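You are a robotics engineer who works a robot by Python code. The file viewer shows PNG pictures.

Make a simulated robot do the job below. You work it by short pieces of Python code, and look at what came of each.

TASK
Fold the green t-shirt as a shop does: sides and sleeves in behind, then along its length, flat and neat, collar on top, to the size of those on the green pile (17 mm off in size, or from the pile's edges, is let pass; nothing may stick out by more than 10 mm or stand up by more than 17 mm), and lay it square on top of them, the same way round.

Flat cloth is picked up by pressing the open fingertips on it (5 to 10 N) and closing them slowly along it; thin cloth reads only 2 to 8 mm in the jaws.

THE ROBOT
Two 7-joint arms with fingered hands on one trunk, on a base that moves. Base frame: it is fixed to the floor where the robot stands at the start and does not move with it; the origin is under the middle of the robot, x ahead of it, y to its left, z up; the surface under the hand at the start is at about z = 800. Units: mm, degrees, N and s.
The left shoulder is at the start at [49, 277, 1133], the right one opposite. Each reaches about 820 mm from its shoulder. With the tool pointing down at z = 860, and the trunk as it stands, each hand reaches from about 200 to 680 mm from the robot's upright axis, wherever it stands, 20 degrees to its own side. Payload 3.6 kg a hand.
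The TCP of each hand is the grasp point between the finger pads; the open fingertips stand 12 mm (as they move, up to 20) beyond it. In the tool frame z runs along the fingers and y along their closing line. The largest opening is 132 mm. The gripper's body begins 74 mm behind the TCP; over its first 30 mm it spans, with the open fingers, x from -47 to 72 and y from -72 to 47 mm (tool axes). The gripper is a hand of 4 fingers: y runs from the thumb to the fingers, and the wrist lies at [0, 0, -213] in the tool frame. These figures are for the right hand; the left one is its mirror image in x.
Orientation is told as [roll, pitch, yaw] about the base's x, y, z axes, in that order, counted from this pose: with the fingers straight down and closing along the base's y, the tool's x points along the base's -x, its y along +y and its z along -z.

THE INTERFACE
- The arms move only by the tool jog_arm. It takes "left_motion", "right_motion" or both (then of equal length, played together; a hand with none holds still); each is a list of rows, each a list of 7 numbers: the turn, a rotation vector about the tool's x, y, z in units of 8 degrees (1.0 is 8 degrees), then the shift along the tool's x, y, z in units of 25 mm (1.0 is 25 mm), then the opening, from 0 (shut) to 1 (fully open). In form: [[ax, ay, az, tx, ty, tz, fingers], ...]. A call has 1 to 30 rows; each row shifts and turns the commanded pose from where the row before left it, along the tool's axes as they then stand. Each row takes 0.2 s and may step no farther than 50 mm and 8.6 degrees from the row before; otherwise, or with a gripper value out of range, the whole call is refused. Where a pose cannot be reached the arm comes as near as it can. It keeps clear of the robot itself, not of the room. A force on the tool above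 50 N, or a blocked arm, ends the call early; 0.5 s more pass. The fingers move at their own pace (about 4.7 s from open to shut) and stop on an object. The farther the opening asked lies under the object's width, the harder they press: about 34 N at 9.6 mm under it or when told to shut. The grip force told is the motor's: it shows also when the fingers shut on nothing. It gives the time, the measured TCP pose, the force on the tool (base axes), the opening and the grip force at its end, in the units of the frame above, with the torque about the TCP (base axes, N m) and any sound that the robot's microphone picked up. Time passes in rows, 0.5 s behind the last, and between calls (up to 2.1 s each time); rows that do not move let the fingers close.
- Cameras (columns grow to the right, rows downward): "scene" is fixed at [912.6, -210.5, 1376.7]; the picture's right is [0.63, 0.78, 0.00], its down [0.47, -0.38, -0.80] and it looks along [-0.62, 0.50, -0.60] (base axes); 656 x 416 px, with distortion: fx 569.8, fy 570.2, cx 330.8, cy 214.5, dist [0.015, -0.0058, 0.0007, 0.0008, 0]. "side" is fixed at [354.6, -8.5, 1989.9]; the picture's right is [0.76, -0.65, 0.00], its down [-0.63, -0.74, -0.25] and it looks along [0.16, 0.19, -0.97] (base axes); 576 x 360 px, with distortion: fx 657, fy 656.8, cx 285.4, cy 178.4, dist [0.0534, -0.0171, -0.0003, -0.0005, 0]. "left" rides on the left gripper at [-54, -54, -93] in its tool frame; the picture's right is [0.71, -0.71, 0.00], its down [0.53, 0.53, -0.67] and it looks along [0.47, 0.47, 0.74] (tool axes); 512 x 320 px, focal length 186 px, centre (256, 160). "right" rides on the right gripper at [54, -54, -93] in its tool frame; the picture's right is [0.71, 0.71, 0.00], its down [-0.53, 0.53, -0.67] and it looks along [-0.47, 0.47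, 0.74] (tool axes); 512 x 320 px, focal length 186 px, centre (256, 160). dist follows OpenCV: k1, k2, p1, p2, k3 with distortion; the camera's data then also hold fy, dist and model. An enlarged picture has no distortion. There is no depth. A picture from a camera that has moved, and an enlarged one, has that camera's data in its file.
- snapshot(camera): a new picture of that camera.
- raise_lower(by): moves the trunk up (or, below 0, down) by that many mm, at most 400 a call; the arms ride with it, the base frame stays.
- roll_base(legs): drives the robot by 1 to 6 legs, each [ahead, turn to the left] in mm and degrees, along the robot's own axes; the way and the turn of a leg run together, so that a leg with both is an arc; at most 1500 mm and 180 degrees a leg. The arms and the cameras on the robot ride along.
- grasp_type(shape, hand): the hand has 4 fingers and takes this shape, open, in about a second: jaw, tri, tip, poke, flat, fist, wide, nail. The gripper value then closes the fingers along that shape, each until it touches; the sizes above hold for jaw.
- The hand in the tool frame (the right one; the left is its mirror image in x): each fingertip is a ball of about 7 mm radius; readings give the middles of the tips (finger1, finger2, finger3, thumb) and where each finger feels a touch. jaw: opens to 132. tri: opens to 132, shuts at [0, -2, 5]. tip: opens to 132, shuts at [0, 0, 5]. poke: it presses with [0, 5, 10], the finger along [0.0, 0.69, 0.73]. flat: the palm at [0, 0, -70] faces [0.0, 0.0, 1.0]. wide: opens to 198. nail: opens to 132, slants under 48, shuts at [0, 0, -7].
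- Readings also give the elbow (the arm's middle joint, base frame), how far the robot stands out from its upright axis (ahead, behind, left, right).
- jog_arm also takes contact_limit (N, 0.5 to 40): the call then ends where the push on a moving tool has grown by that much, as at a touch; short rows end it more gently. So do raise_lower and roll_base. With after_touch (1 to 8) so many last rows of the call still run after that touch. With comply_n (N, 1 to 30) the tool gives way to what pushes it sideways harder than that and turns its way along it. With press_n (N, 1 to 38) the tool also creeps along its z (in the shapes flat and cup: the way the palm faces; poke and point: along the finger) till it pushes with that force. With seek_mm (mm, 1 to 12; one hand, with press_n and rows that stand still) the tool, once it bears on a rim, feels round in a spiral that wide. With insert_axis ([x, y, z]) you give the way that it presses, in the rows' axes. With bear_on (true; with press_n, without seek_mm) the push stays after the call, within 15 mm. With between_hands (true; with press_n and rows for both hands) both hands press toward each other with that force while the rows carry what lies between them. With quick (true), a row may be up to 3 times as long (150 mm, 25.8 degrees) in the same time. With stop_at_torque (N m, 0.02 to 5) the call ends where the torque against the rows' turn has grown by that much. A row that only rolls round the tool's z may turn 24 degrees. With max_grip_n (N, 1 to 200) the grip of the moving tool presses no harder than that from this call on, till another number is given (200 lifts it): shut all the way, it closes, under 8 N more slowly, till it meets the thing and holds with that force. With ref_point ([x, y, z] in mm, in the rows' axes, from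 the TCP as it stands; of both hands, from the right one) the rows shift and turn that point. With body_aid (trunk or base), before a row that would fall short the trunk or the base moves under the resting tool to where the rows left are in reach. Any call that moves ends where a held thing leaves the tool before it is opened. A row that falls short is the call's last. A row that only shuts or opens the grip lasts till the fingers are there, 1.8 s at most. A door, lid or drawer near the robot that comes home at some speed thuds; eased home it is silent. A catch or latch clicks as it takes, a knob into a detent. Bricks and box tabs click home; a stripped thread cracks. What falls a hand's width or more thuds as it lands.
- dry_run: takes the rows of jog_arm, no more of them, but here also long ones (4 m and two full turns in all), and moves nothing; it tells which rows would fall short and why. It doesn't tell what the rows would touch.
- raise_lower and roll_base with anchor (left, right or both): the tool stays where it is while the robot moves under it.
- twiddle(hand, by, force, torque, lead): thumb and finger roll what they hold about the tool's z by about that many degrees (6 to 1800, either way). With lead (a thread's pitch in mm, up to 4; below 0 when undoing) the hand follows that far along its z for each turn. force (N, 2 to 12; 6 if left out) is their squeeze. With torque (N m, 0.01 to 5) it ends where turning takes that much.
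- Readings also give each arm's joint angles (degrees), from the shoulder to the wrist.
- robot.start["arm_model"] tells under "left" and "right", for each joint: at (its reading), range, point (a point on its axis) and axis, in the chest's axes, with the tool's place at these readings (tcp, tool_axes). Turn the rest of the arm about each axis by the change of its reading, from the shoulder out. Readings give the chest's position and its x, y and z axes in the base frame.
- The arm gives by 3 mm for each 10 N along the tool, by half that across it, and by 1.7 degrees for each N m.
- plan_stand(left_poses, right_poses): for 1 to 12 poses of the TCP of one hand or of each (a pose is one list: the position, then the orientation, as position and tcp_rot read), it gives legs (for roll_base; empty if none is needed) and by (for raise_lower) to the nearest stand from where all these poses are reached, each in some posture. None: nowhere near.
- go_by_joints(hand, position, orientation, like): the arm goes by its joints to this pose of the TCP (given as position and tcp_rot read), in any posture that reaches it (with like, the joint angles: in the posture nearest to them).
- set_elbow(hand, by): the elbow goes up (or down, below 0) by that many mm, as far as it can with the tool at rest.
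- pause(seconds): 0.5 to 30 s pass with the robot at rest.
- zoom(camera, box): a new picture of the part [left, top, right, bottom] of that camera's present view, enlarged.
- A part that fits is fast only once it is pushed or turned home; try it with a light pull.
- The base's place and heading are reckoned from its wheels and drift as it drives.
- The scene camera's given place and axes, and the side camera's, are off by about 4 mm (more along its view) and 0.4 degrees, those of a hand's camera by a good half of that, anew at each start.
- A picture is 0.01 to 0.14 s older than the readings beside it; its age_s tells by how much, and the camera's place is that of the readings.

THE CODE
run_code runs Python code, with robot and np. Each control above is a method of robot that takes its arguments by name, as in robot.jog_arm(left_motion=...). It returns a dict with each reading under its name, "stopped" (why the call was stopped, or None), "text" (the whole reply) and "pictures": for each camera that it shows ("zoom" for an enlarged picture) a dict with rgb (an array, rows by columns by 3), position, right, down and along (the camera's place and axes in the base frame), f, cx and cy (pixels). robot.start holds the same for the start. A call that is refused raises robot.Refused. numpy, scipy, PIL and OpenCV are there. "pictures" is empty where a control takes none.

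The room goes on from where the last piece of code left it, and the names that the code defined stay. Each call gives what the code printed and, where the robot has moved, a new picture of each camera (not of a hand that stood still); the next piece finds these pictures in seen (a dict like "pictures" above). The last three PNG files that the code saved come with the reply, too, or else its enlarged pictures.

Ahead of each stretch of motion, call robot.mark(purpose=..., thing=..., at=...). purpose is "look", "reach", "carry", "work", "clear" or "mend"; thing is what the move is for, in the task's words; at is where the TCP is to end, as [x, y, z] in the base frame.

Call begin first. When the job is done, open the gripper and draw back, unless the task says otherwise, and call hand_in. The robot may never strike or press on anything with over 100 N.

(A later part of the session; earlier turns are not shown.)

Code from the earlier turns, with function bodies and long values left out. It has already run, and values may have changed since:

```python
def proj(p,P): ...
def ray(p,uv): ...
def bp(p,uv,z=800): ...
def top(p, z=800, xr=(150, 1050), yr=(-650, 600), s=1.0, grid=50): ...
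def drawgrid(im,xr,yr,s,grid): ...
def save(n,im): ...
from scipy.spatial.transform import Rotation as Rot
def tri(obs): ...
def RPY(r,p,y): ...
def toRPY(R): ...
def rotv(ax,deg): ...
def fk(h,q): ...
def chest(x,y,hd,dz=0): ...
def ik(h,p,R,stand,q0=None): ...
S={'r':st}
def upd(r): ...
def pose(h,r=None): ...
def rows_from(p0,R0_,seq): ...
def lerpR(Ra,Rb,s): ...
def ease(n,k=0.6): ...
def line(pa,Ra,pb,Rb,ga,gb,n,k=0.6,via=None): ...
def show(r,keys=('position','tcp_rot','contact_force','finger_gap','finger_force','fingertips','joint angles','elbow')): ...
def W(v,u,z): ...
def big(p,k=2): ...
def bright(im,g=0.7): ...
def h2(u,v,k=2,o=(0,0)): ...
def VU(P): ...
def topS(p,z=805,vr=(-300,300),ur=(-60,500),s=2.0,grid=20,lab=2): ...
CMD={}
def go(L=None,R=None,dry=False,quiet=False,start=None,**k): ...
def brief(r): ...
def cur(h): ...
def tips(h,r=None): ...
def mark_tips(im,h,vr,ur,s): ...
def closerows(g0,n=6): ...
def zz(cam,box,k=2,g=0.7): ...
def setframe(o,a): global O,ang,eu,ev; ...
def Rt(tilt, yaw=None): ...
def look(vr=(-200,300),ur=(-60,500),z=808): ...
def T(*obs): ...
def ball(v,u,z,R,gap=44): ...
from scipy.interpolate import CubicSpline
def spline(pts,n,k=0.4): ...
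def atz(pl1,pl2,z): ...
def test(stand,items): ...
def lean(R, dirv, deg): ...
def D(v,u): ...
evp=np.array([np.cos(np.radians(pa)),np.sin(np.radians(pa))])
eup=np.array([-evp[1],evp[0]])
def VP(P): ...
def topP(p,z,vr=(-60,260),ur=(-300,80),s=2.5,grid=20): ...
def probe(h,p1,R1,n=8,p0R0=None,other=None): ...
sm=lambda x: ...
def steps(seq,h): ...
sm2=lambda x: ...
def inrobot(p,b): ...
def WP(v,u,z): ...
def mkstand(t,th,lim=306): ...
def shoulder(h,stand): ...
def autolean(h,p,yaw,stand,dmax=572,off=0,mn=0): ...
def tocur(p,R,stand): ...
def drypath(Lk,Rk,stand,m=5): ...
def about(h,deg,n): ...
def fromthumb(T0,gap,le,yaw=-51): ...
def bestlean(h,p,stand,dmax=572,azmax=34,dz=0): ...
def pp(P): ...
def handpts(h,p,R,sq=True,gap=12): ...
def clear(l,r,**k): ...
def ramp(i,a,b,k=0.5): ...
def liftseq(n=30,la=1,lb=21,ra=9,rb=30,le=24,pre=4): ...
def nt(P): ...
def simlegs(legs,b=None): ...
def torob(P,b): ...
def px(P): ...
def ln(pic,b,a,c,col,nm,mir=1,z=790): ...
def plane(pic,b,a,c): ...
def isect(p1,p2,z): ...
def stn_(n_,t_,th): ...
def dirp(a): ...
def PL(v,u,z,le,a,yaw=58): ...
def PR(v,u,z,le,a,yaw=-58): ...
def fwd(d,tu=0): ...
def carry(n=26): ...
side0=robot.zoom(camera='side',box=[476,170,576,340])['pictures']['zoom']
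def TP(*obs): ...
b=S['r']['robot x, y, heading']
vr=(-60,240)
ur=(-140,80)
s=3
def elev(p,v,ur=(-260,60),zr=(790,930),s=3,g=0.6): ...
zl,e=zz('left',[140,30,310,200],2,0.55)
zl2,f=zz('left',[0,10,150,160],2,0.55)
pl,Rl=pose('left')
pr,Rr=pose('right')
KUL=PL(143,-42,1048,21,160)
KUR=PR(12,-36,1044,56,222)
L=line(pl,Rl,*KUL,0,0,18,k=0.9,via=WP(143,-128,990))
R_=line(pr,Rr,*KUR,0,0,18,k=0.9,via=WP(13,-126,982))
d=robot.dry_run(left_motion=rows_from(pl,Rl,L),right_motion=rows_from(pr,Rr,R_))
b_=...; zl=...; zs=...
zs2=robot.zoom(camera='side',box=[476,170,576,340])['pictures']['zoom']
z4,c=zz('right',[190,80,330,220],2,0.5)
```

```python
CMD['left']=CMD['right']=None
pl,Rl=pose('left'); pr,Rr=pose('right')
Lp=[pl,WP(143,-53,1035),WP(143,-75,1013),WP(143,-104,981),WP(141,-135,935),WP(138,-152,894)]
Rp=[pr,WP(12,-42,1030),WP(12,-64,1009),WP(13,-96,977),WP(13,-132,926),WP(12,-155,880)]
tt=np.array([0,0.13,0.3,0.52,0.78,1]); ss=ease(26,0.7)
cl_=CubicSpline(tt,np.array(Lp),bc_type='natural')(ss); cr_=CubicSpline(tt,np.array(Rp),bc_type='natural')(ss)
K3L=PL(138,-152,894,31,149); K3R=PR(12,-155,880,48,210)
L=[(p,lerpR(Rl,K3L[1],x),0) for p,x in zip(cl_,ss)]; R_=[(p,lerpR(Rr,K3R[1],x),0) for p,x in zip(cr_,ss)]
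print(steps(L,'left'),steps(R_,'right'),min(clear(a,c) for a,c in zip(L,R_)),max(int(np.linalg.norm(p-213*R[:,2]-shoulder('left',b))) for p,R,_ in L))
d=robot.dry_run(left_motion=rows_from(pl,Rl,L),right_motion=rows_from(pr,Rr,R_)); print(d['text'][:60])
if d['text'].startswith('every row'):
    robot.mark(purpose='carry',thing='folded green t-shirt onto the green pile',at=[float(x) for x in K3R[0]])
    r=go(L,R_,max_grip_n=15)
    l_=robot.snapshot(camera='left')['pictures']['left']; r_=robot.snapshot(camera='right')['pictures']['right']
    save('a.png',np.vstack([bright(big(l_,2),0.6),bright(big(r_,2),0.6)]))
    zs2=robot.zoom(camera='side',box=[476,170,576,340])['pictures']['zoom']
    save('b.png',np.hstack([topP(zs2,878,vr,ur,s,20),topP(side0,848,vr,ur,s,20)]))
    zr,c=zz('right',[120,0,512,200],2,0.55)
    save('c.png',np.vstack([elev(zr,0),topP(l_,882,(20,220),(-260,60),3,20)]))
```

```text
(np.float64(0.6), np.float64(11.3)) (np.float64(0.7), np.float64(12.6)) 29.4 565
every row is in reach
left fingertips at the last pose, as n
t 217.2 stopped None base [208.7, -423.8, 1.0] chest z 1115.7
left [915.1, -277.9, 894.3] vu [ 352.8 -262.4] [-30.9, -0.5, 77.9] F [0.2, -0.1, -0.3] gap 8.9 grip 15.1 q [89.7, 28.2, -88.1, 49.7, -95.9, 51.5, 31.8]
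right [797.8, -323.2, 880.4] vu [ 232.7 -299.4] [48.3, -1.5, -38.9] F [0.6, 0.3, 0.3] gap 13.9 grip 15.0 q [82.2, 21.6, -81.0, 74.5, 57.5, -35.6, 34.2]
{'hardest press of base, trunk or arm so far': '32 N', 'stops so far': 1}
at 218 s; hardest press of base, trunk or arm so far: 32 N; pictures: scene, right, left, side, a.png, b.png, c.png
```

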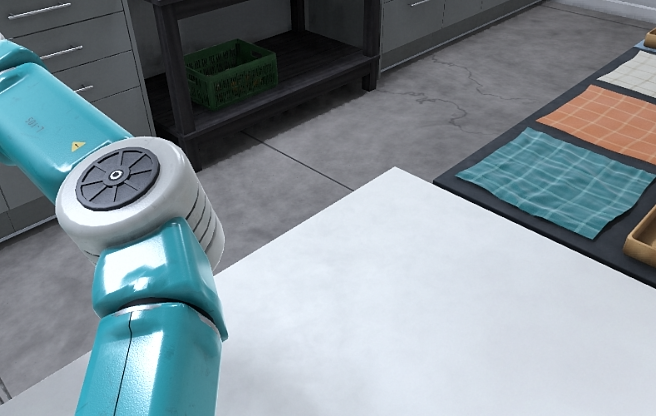

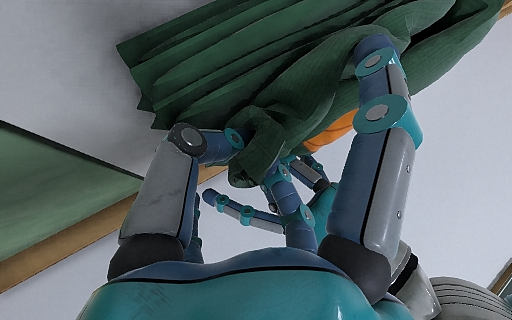

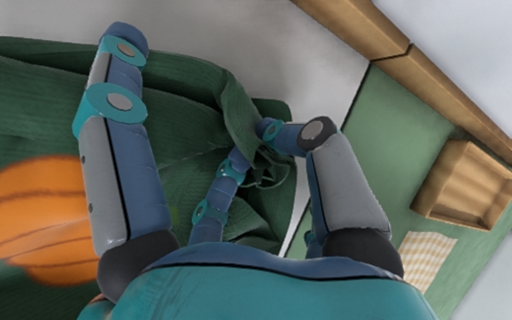

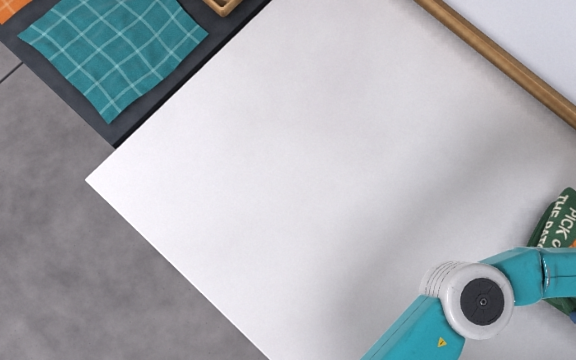

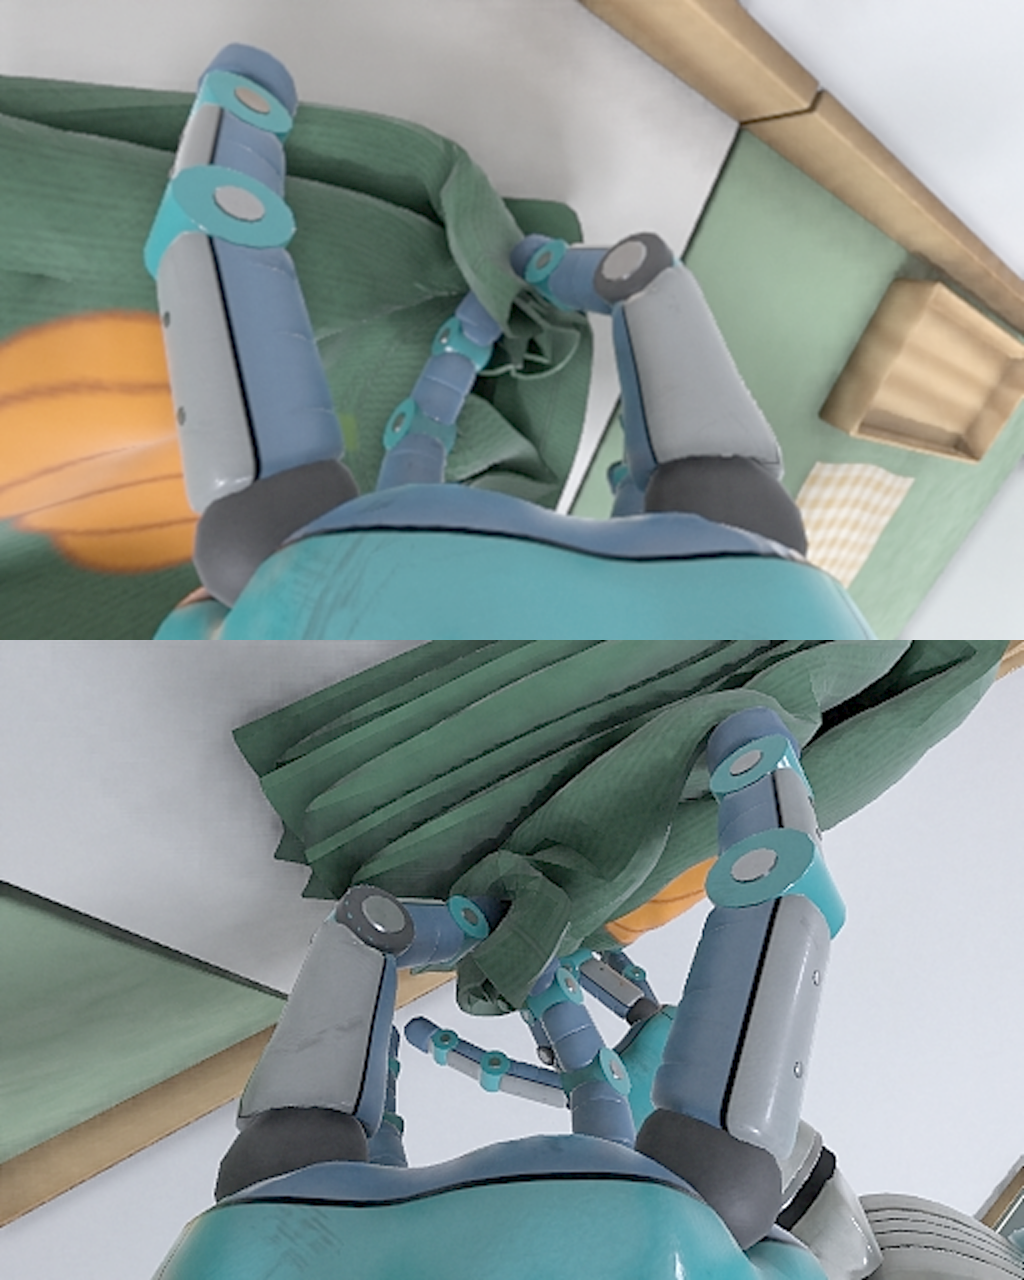

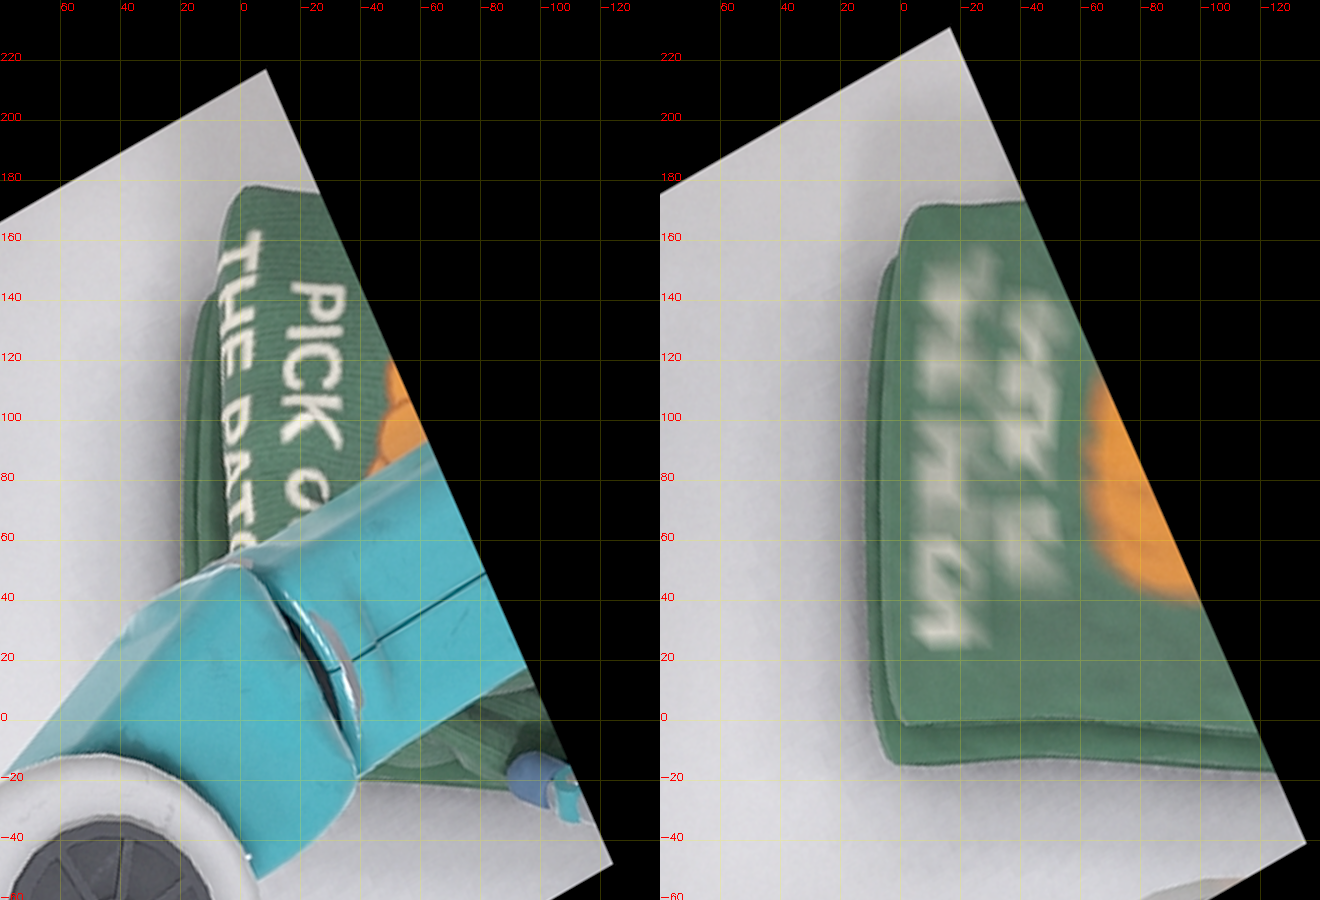

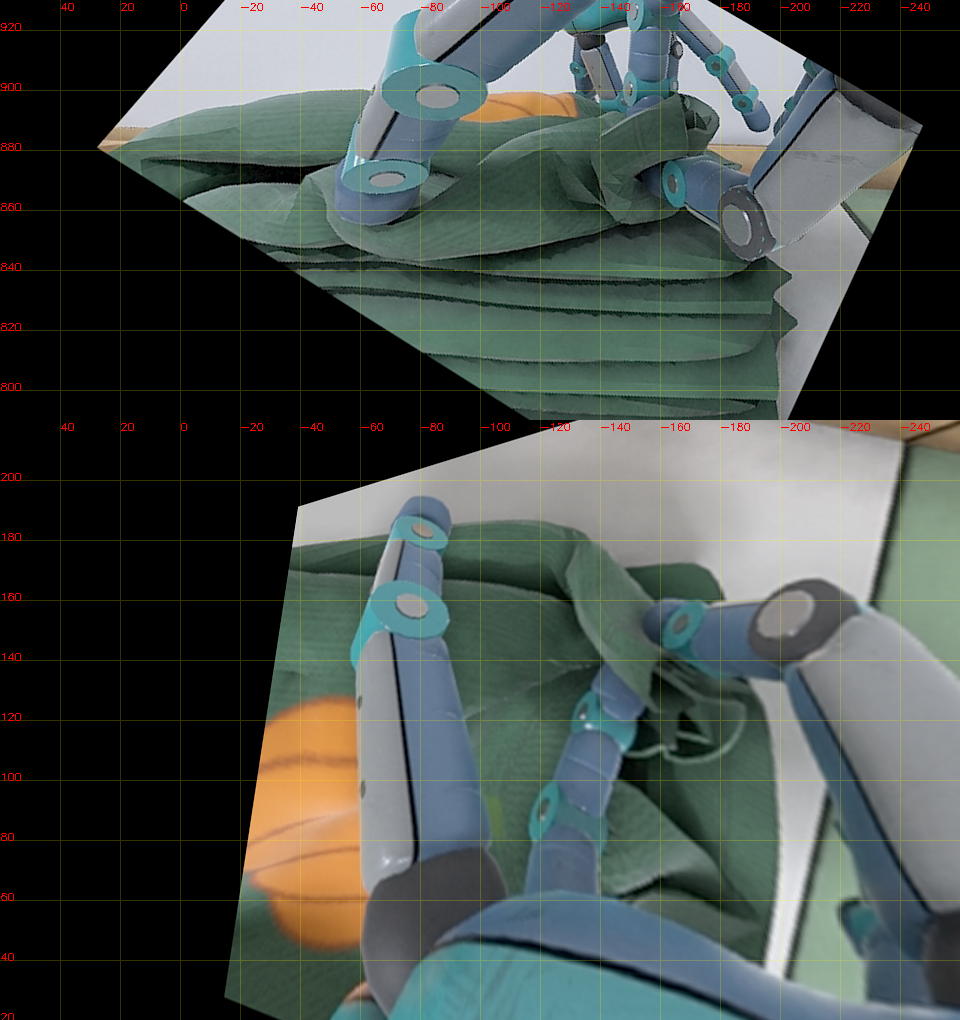

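```python
CMD['left']=CMD['right']=None
pl,Rl=pose('left'); pr,Rr=pose('right')
g1=30/132
L=[(pl,Rl,g1)]; R_=[(pr,Rr,g1)]
n=14; ss=ease(n,0.6)
Lp=[pl,WP(149,-164,897),WP(158,-176,908),WP(156,-176,938),WP(140,-160,975)]
tt=np.array([0,0.22,0.45,0.72,1]); cl_=CubicSpline(tt,np.array(Lp),bc_type='natural')(ss)
les=CubicSpline(tt,[31,37,43,43,36],bc_type='natural')(ss)
for p,le in zip(cl_,les): L.append((p,lean(RPY(0,0,19.5+58),dirp(148),le),g1))
e=pr-Rr[:,2]*62+[0,0,8]
R_+=line(pr,Rr,e,Rr,g1,g1,n,k=0.6,via=pr-Rr[:,2]*30+[0,0,-3])
print(steps(L,'left'),steps(R_,'right'),min(clear(a,c,sq=False,gap=30) for a,c in zip(L,R_)),[int(np.linalg.norm(p-213*R[:,2]-shoulder('left',b))) for p,R,_ in L],VP(e),e[2])
d=robot.dry_run(left_motion=rows_from(pl,Rl,L),right_motion=rows_from(pr,Rr,R_)); print(d['text'][:60])
if d['text'].startswith('every row'):
    robot.mark(purpose='clear',thing='folded green t-shirt on the pile',at=[float(x) for x in e])
    r=go(L,R_)
    l_=robot.snapshot(camera='left')['pictures']['left']; r_=robot.snapshot(camera='right')['pictures']['right']
    save('a.png',np.vstack([bright(big(l_,2),0.6),bright(big(r_,2),0.6)]))
    zs2=robot.zoom(camera='side',box=[476,170,576,340])['pictures']['zoom']
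    save('b.png',np.hstack([topP(zs2,878,vr,ur,s,20),topP(side0,848,vr,ur,s,20)]))
    zr,c=zz('right',[120,0,512,200],2,0.55)
    save('c.png',np.vstack([elev(zr,0),topP(l_,880,(-40,220),(-260,60),3,20)]))
```

```text
(np.float64(2.5), np.float64(11.9)) (np.float64(0.0), np.float64(6.6)) 15.0 [566, 565, 565, 564, 564, 563, 562, 560, 559, 557, 555, 554, 553, 553, 553] [[ -27.7 -179.6]] 929.6301486032318
every row is in reach
left fingertips at the last pose, as n
t 221.8 stopped None base [208.7, -423.8, 1.0] chest z 1115.7
left [918.5, -283.6, 974.5] vu [ 355.8 -268.3] [-36.3, 0.2, 77.4] F [0.4, 0.2, -0.4] gap 29.0 grip 0.0 q [95.5, 33.8, -86.5, 57.6, -97.3, 52.6, 35.9]
right [767.4, -357.7, 930.0] vu [ 199.9 -331.7] [48.3, -1.5, -39.0] F [0.5, 0.2, -0.2] gap 29.5 grip 0.1 q [83.7, 31.9, -77.8, 91.3, 55.6, -42.6, 40.2]
{'hardest press of base, trunk or arm so far': '32 N', 'stops so far': 1}
at 222 s; hardest press of base, trunk or arm so far: 32 N; pictures: scene, right, left, side, a.png, b.png, c.png
```

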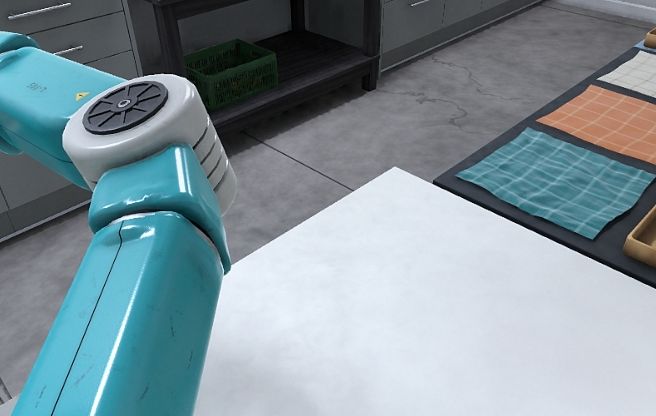

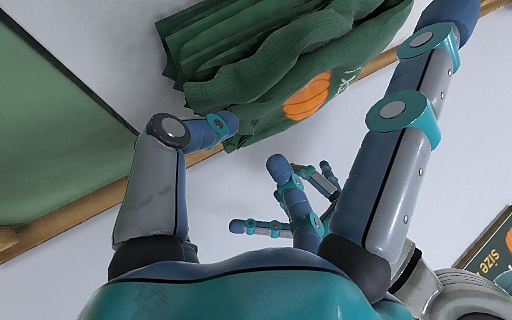

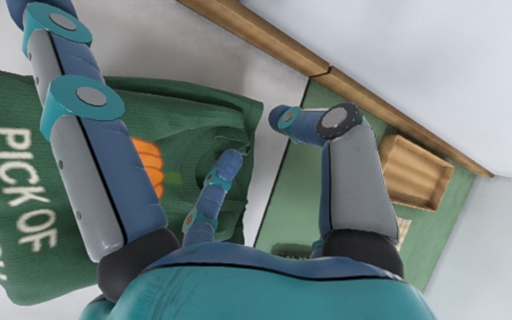

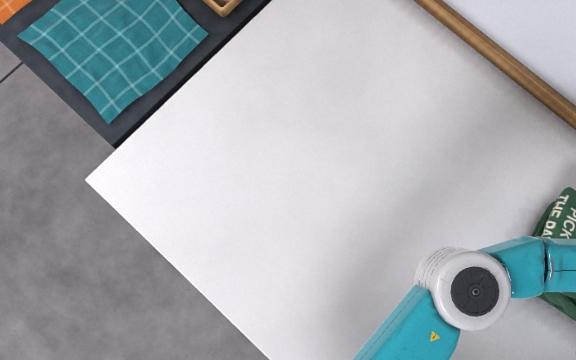

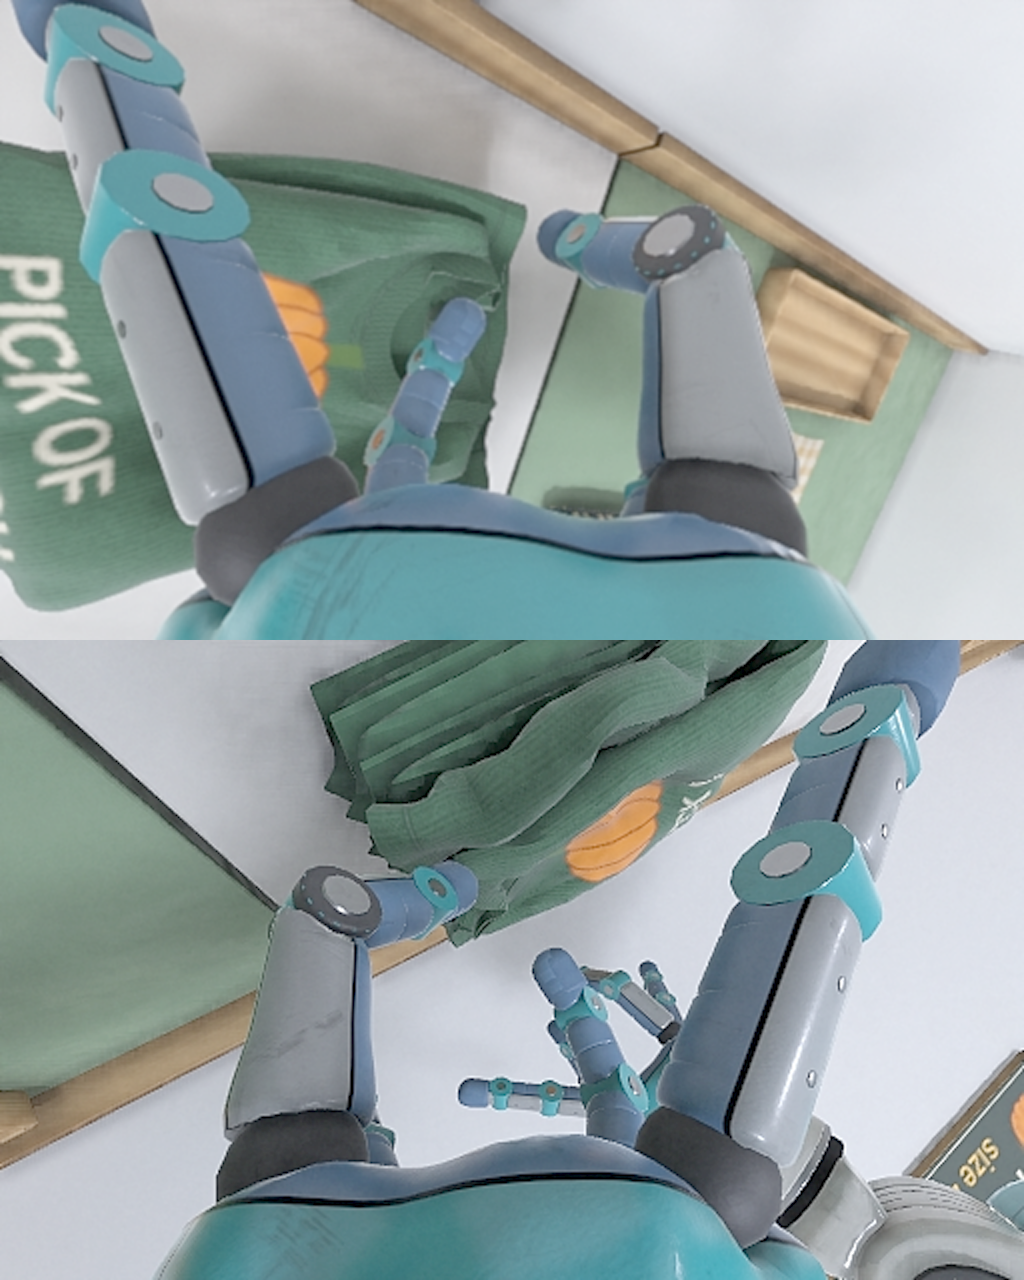

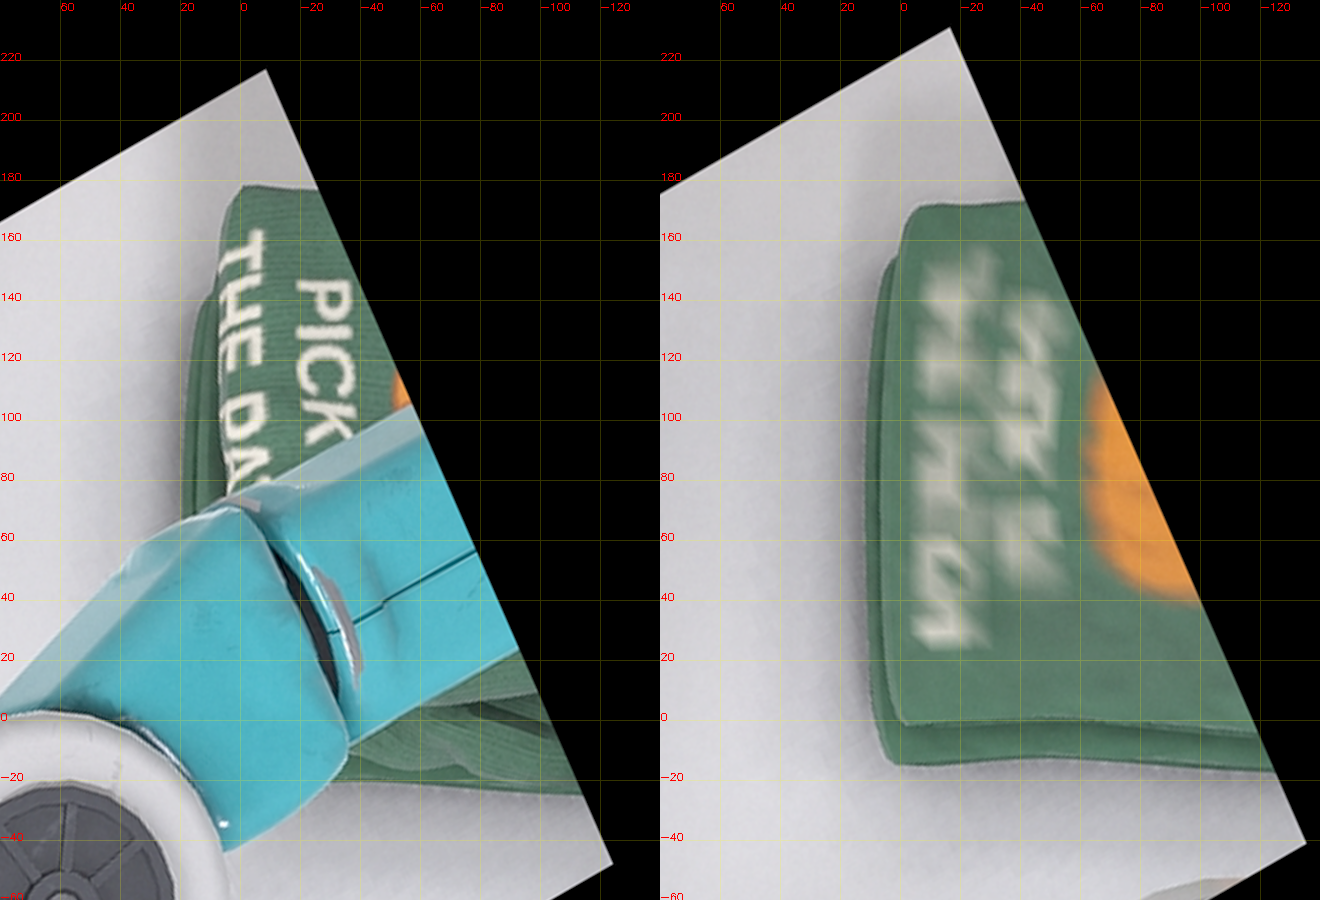

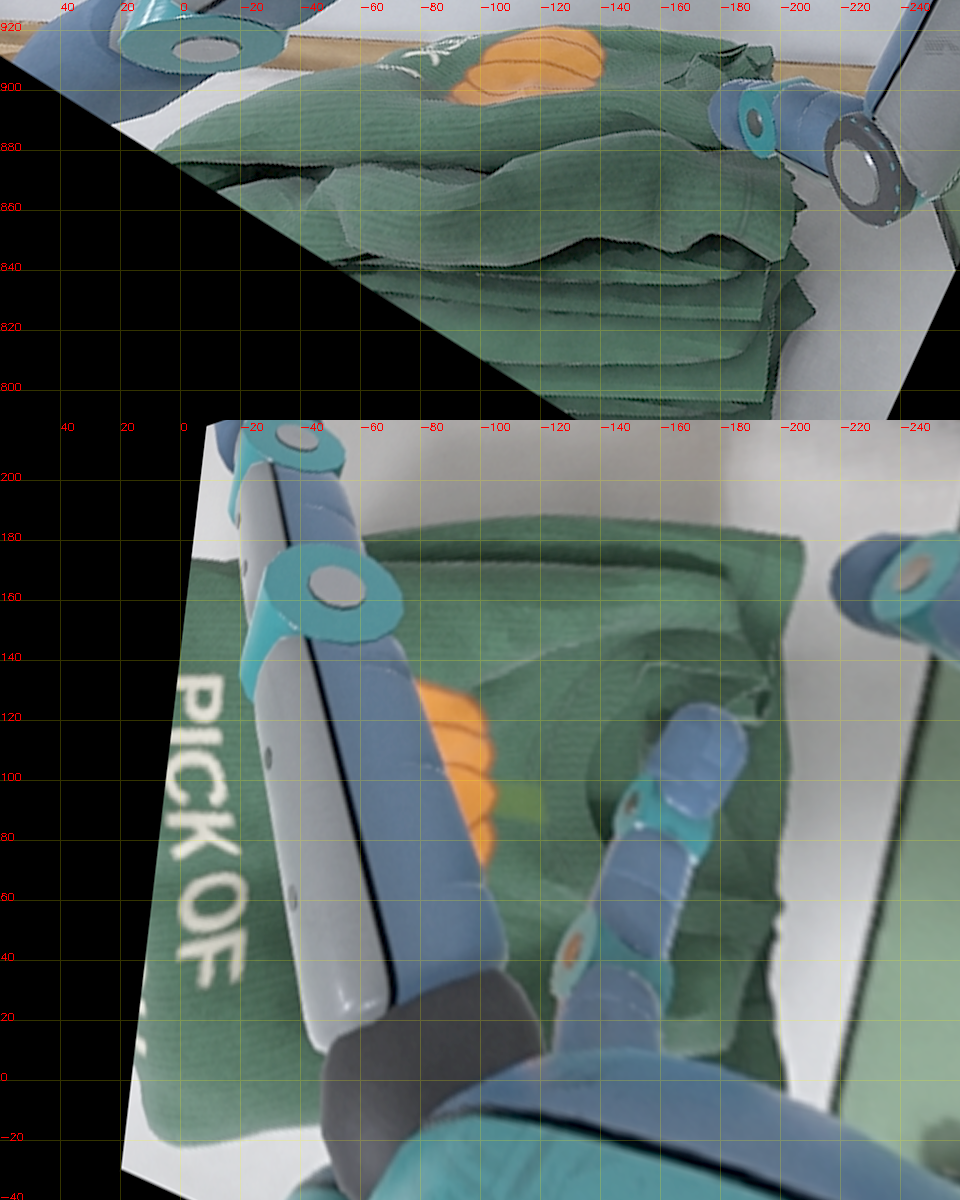

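```python
zr,c=zz('right',[145,0,425,165],2,0.5); save('a.png',c)
zl,d=zz('left',[90,60,290,260],2,0.55); save('b.png',d)
zl2,e=zz('left',[0,190,140,320],2,0.55); save('c.png',e)
print(VP(r_['position']),r_['position'][2],VP(l_['position']),l_['position'][2])
```

```text
[[-144.9 -187.6]] 949.6 [[ 158.9 -107.3]] 1080.7
at 222 s; hardest press of base, trunk or arm so far: 32 N; pictures: a.png, b.png, c.png
```

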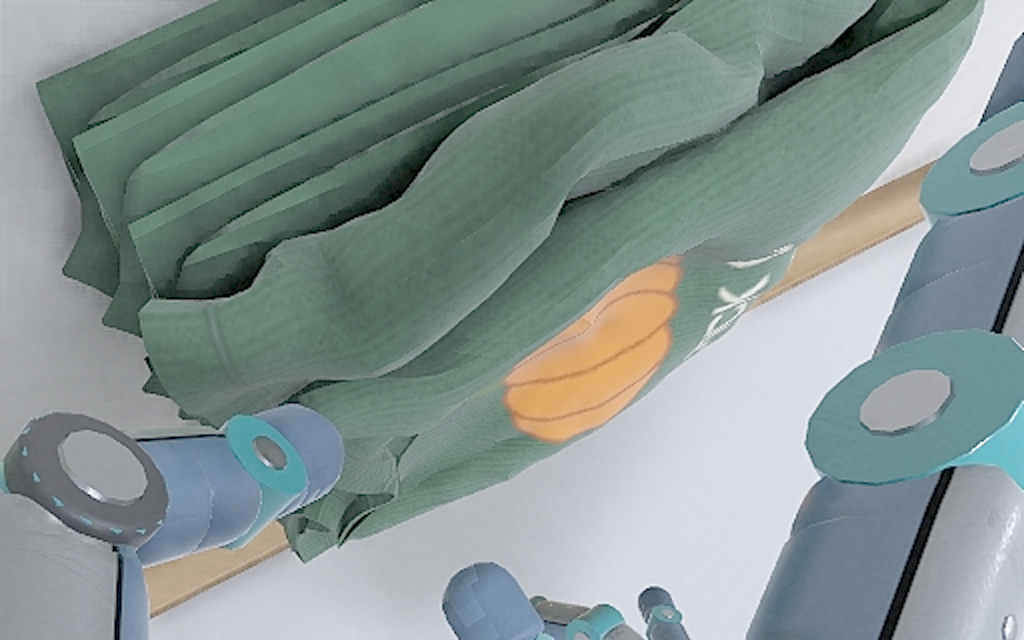

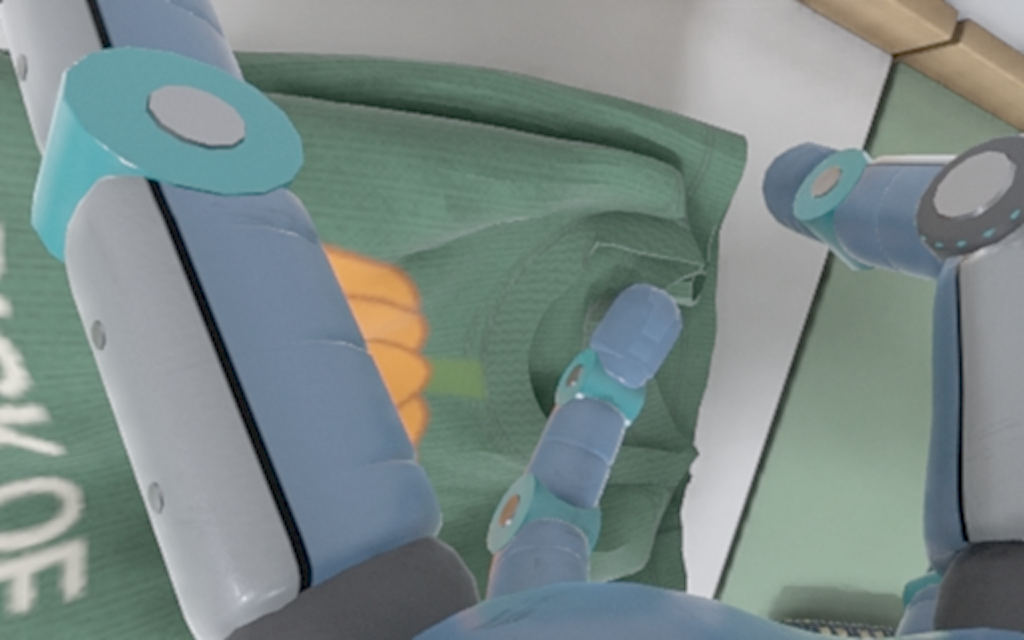

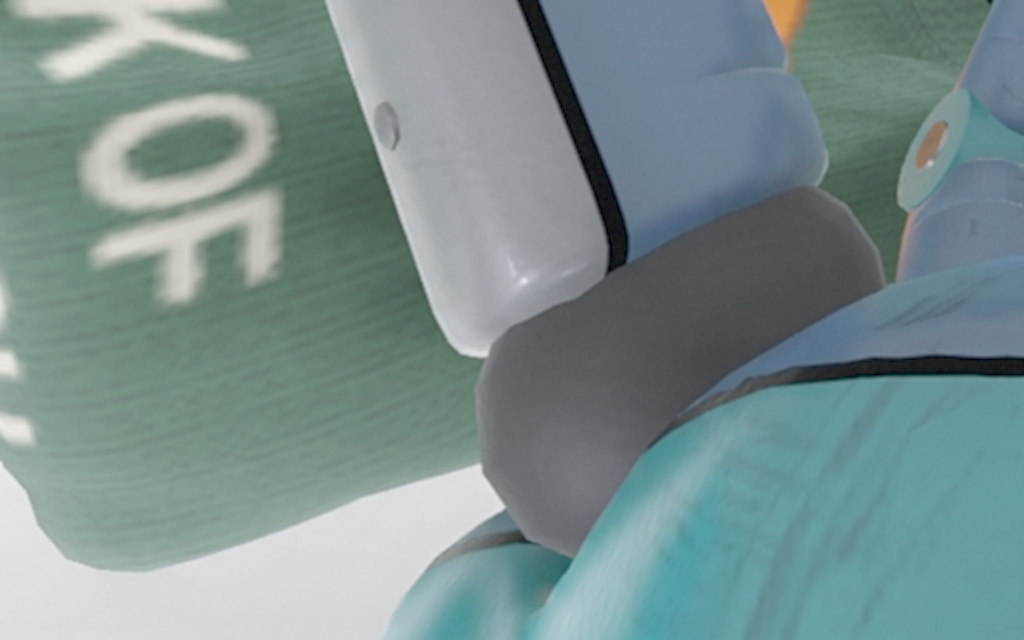

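```python
zp,c=zz('right',[275,60,360,125],2,0.6); zq,d=zz('left',[125,130,195,215],2,0.6); zt,e=zz('side',[526,180,576,245],2,0.6)
save('a.png',c); save('b.png',d); save('c.png',e)
print('far hem corner',TP((zl,(744,137)),(zr,(304,561))))
print('far neck',TP((zl,(700,280)),(zr,(343,520))))
print('near fold corner',VP(bp(zl2,h2(70,560),885)),VP(bp(zl2,h2(70,560),895)))
```

```text
far hem corner ([181.3, -209.6], 871.2, [(-1.8, -0.1), (-0.8, 1.2)])
far neck ([127.4, -188.5], 879.6, [(-8.6, 0.1), (-4.5, 6.2)])
near fold corner [[-12.5   7. ]] [[-3.7  1.2]]
at 222 s; hardest press of base, trunk or arm so far: 32 N; pictures: a.png, b.png, c.png
```

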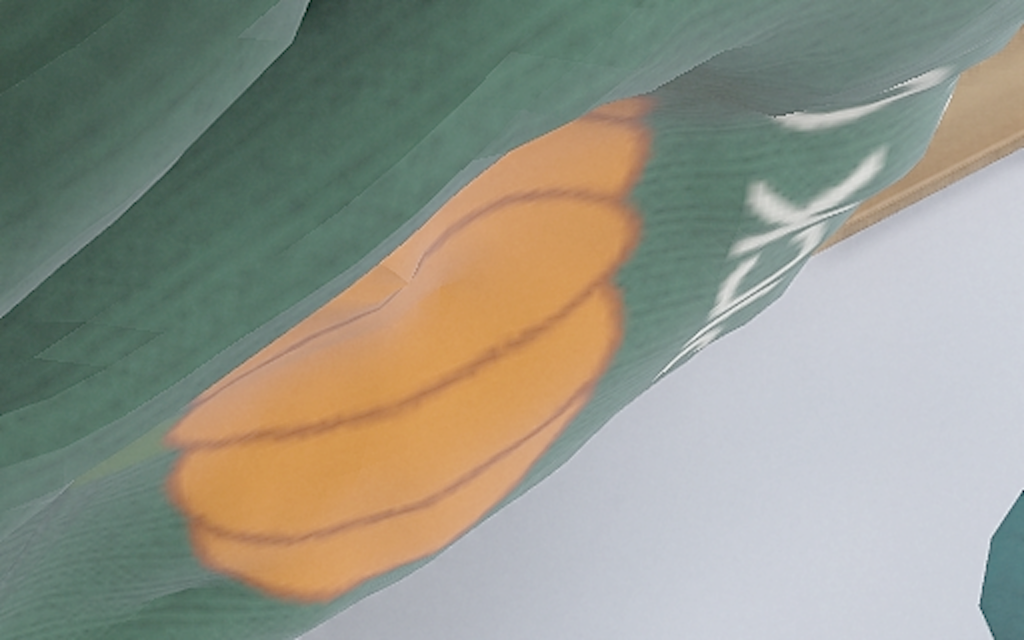

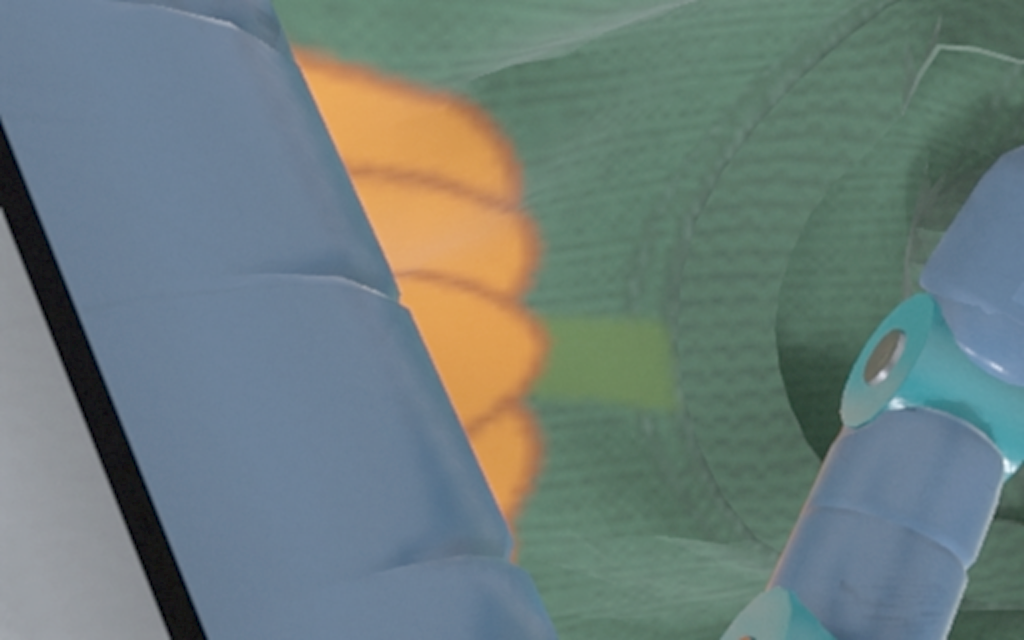

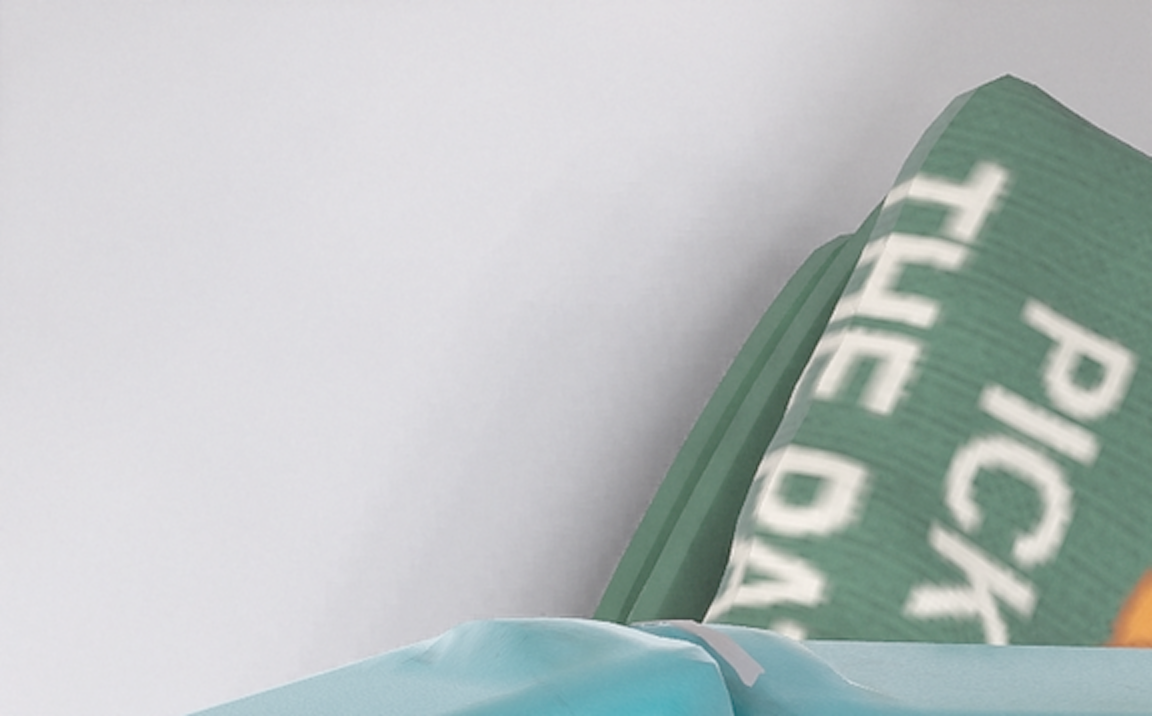

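```python
print('notch far',TP((zq,(522,208)),(zp,(188,518))))
print('notch mid',TP((zq,(526,303)),(zp,(178,447))))
print('notch near',TP((zq,(525,398)),(zp,(192,408))))
print('P top',TP((zt,(1133,355)),(l_,(55,258))))
print('K top-left',TP((zt,(1030,588)),(l_,(68,380))),TP((zt,(1030,588)),(zp,(735,252))))
print('K leg',TP((zt,(915,608)),(zp,(880,155))),TP((zp,(880,155)),(zl2,(55,70))))
print('K arm',TP((zp,(752,188)),(zl2,(240,52))))
save('a.png',np.vstack([topP(l_,897,(-40,220),(-260,60),3,20)]))
```

```text
notch far ([113.6, -103.5], 877.1, [(2.4, -0.7), (1.9, -1.1)])
notch mid ([98.9, -103.9], 871.7, [(2.4, -0.8), (2.1, -1.2)])
notch near ([85.4, -104.0], 872.4, [(2.8, -1.0), (2.6, -1.5)])
P top ([136.6, -26.9], 906.9, [(-0.9, -6.6), (3.0, 2.5)])
K top-left ([95.2, -27.0], 908.7, [(-2.3, -6.9), (3.3, 1.9)]) ([96.5, -29.6], 891.0, [(-16.8, 3.4), (-10.2, 17.0)])
K leg ([83.8, -15.0], 893.1, [(-17.8, 4.6), (-12.3, 19.8)]) ([82.0, -7.6], 891.9, [(12.1, -1.6), (12.9, -6.5)])
K arm ([80.8, -25.3], 887.1, [(11.2, -2.1), (10.3, -5.2)])
at 222 s; hardest press of base, trunk or arm so far: 32 N; pictures: a.png
```

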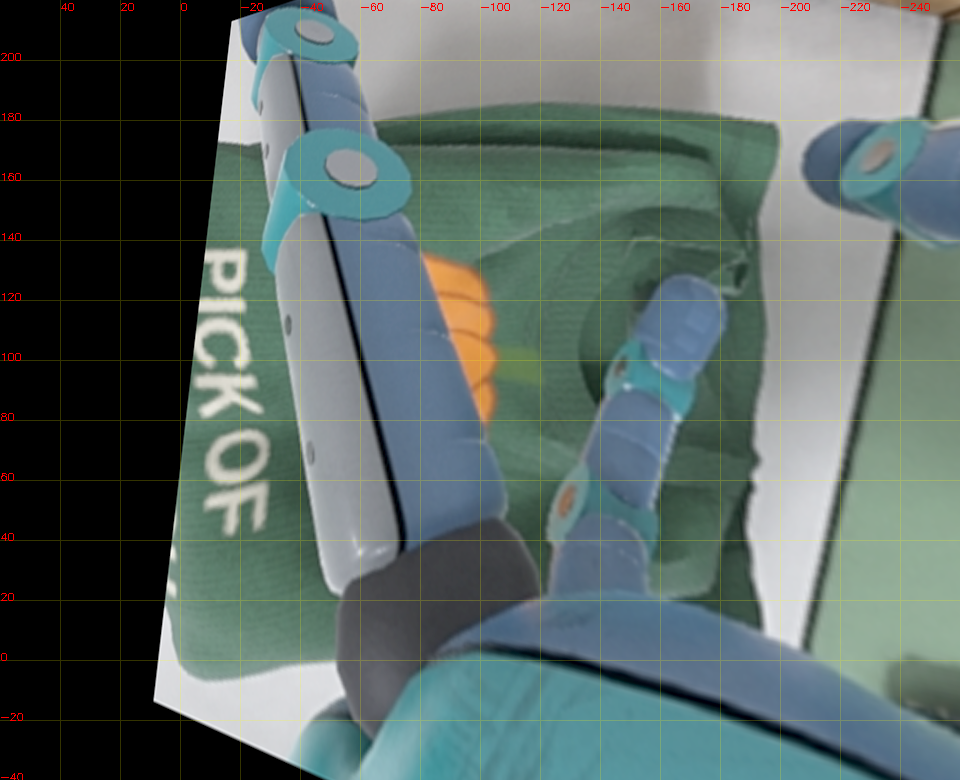

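```python
e3=lambda a:np.r_[a[:2],0.]
EV,EU,EZ=e3(evp),e3(eup),np.array([0,0,1.])
def fork(dip,az=0,cam='side'):
    # right tool: z toward +v (turned az toward +u), dipped; camera diagonal (+x,-y) toward +u (side) or up
    f=np.cos(np.radians(az))*EV+np.sin(np.radians(az))*EU; sdir=np.cross(EZ,f)
    z=np.cos(np.radians(dip))*f-np.sin(np.radians(dip))*EZ; up=np.cross(z,sdir)
    c=sdir if cam=='side' else up; d=np.cross(z,c)
    x=(c+d)/np.sqrt(2); y=np.cross(z,x); return np.c_[x,y,z]
pr,Rr=pose('right'); pl,Rl=pose('left'); b=S['r']['robot x, y, heading']
for cam in ('side','up'):
    RF=fork(24,0,cam); print(cam,np.round(np.degrees(Rot.from_matrix(Rr.T@RF).magnitude())),np.round(RF.T@EZ,2),np.round(RF@np.array([1,-1,0])/2**.5@np.c_[EV,EU,EZ],2))
    for v in (-55,30):
        p=WP(v,-115,905); q,err,el=ik('right',p,RF,b,S['r']['right_joint angles']); print(v,np.round(q),round(err,1),np.round(el))
    seq=line(pr,Rr,WP(-60,-115,925),RF,1,1,10)+line(WP(-60,-115,925),RF,WP(30,-115,898),RF,1,1,4)
    print(robot.dry_run(right_motion=rows_from(pr,Rr,seq))['text'][:300])
```

```text
side 70.0 [ 0.65  0.65 -0.41] [ 0.  1. -0.]
-55 [ 57.   5. -64.  94.  -8. -78. 115.] 0.0 [ 513. -656.  944.]
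30 [ 67.   1. -64.  71.  -2. -63. 117.] 0.0 [ 531. -619.  987.]
every row is in reach
right fingertips at the last pose, as now bent (base frame): [[797.0, -208.0, 963.0], [817.0, -289.0, 910.0], [790.0, -355.0, 840.0], [795.0, -264.0, 881.0]]
up 155.0 [ 0.65 -0.65 -0.41] [ 0.41 -0.    0.91]
-55 [ 29. -17. -38.  93. -29. -65. 167.] 0.0 [ 382. -579.  862.]
30 [ 45. -20. -27.  71. -26. -55. 169.] 3.4 [ 435. -555.  910.]
right hand would fall short: row 10, 11, 12, 13, 14 (row 10: the arm would meet the robot's body; short by 2.0 mm and 5.0 degrees; another posture of the arm reaches the last pose; with body_aid the robot looks for a place from which the rows are in reach)
right fingertips at the last pose, as now b
at 222 s; hardest press of base, trunk or arm so far: 32 N; pictures: scene, side
```

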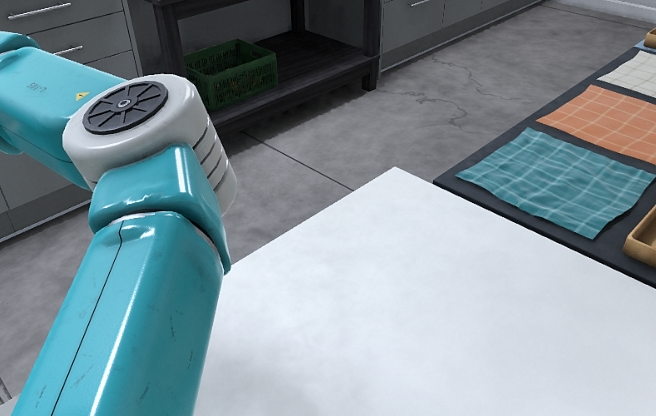

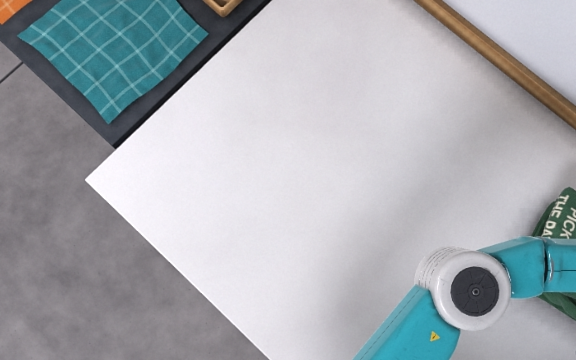

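```python
RF=fork(24,0,'side'); pF=WP(-52,-118,912)
robot.mark(purpose='mend',thing='green t-shirt: tuck in the near side',at=[float(x) for x in pF])
r=upd(robot.grasp_type(shape='flat',hand='right')); print(r['right_fingertips'],r['right_finger_gap'])
CMD['left']=CMD['right']=None
pr,Rr=pose('right'); pl,Rl=pose('left')
KL=PL(95,-108,1015,20,165,yaw=45)
n=12
L=line(pl,Rl,*KL,29/132,1,n,k=0.7); L=[(p,R,min(1,g+0.25)) for p,R,g in L]
R_=line(pr,Rr,pF,RF,1,1,n,k=0.6,via=WP(-62,-155,935))
print(steps(L,'left'),steps(R_,'right'),min(clear(a,c,sq=False,gap=100) for a,c in zip(L,R_)))
d=robot.dry_run(left_motion=rows_from(pl,Rl,L),right_motion=rows_from(pr,Rr,R_)); print(d['text'])
```

```text
[[23.8, 0.4, 13.8], [0.3, 23.8, 13.7], [-21.8, 0.2, 12.7], [0.0, 18.3, -2.7]] 0.0
(np.float64(2.7), np.float64(9.1)) (np.float64(7.8), np.float64(7.6)) 46.5
every row is in reach
left fingertips at the last pose, as now bent (base frame): [[895.0, -164.0, 1042.0], [844.0, -241.0, 1005.0], [818.0, -337.0, 1008.0], [879.0, -259.0, 1018.0]]
right fingertips at the last pose, as now bent (base frame): [[738.0, -286.0, 922.0], [749.0, -317.0, 921.0], [735.0, -321.0, 893.0], [731.0, -320.0, 925.0]]
at 223 s; hardest press of base, trunk or arm so far: 32 N; pictures: scene, right, side
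```

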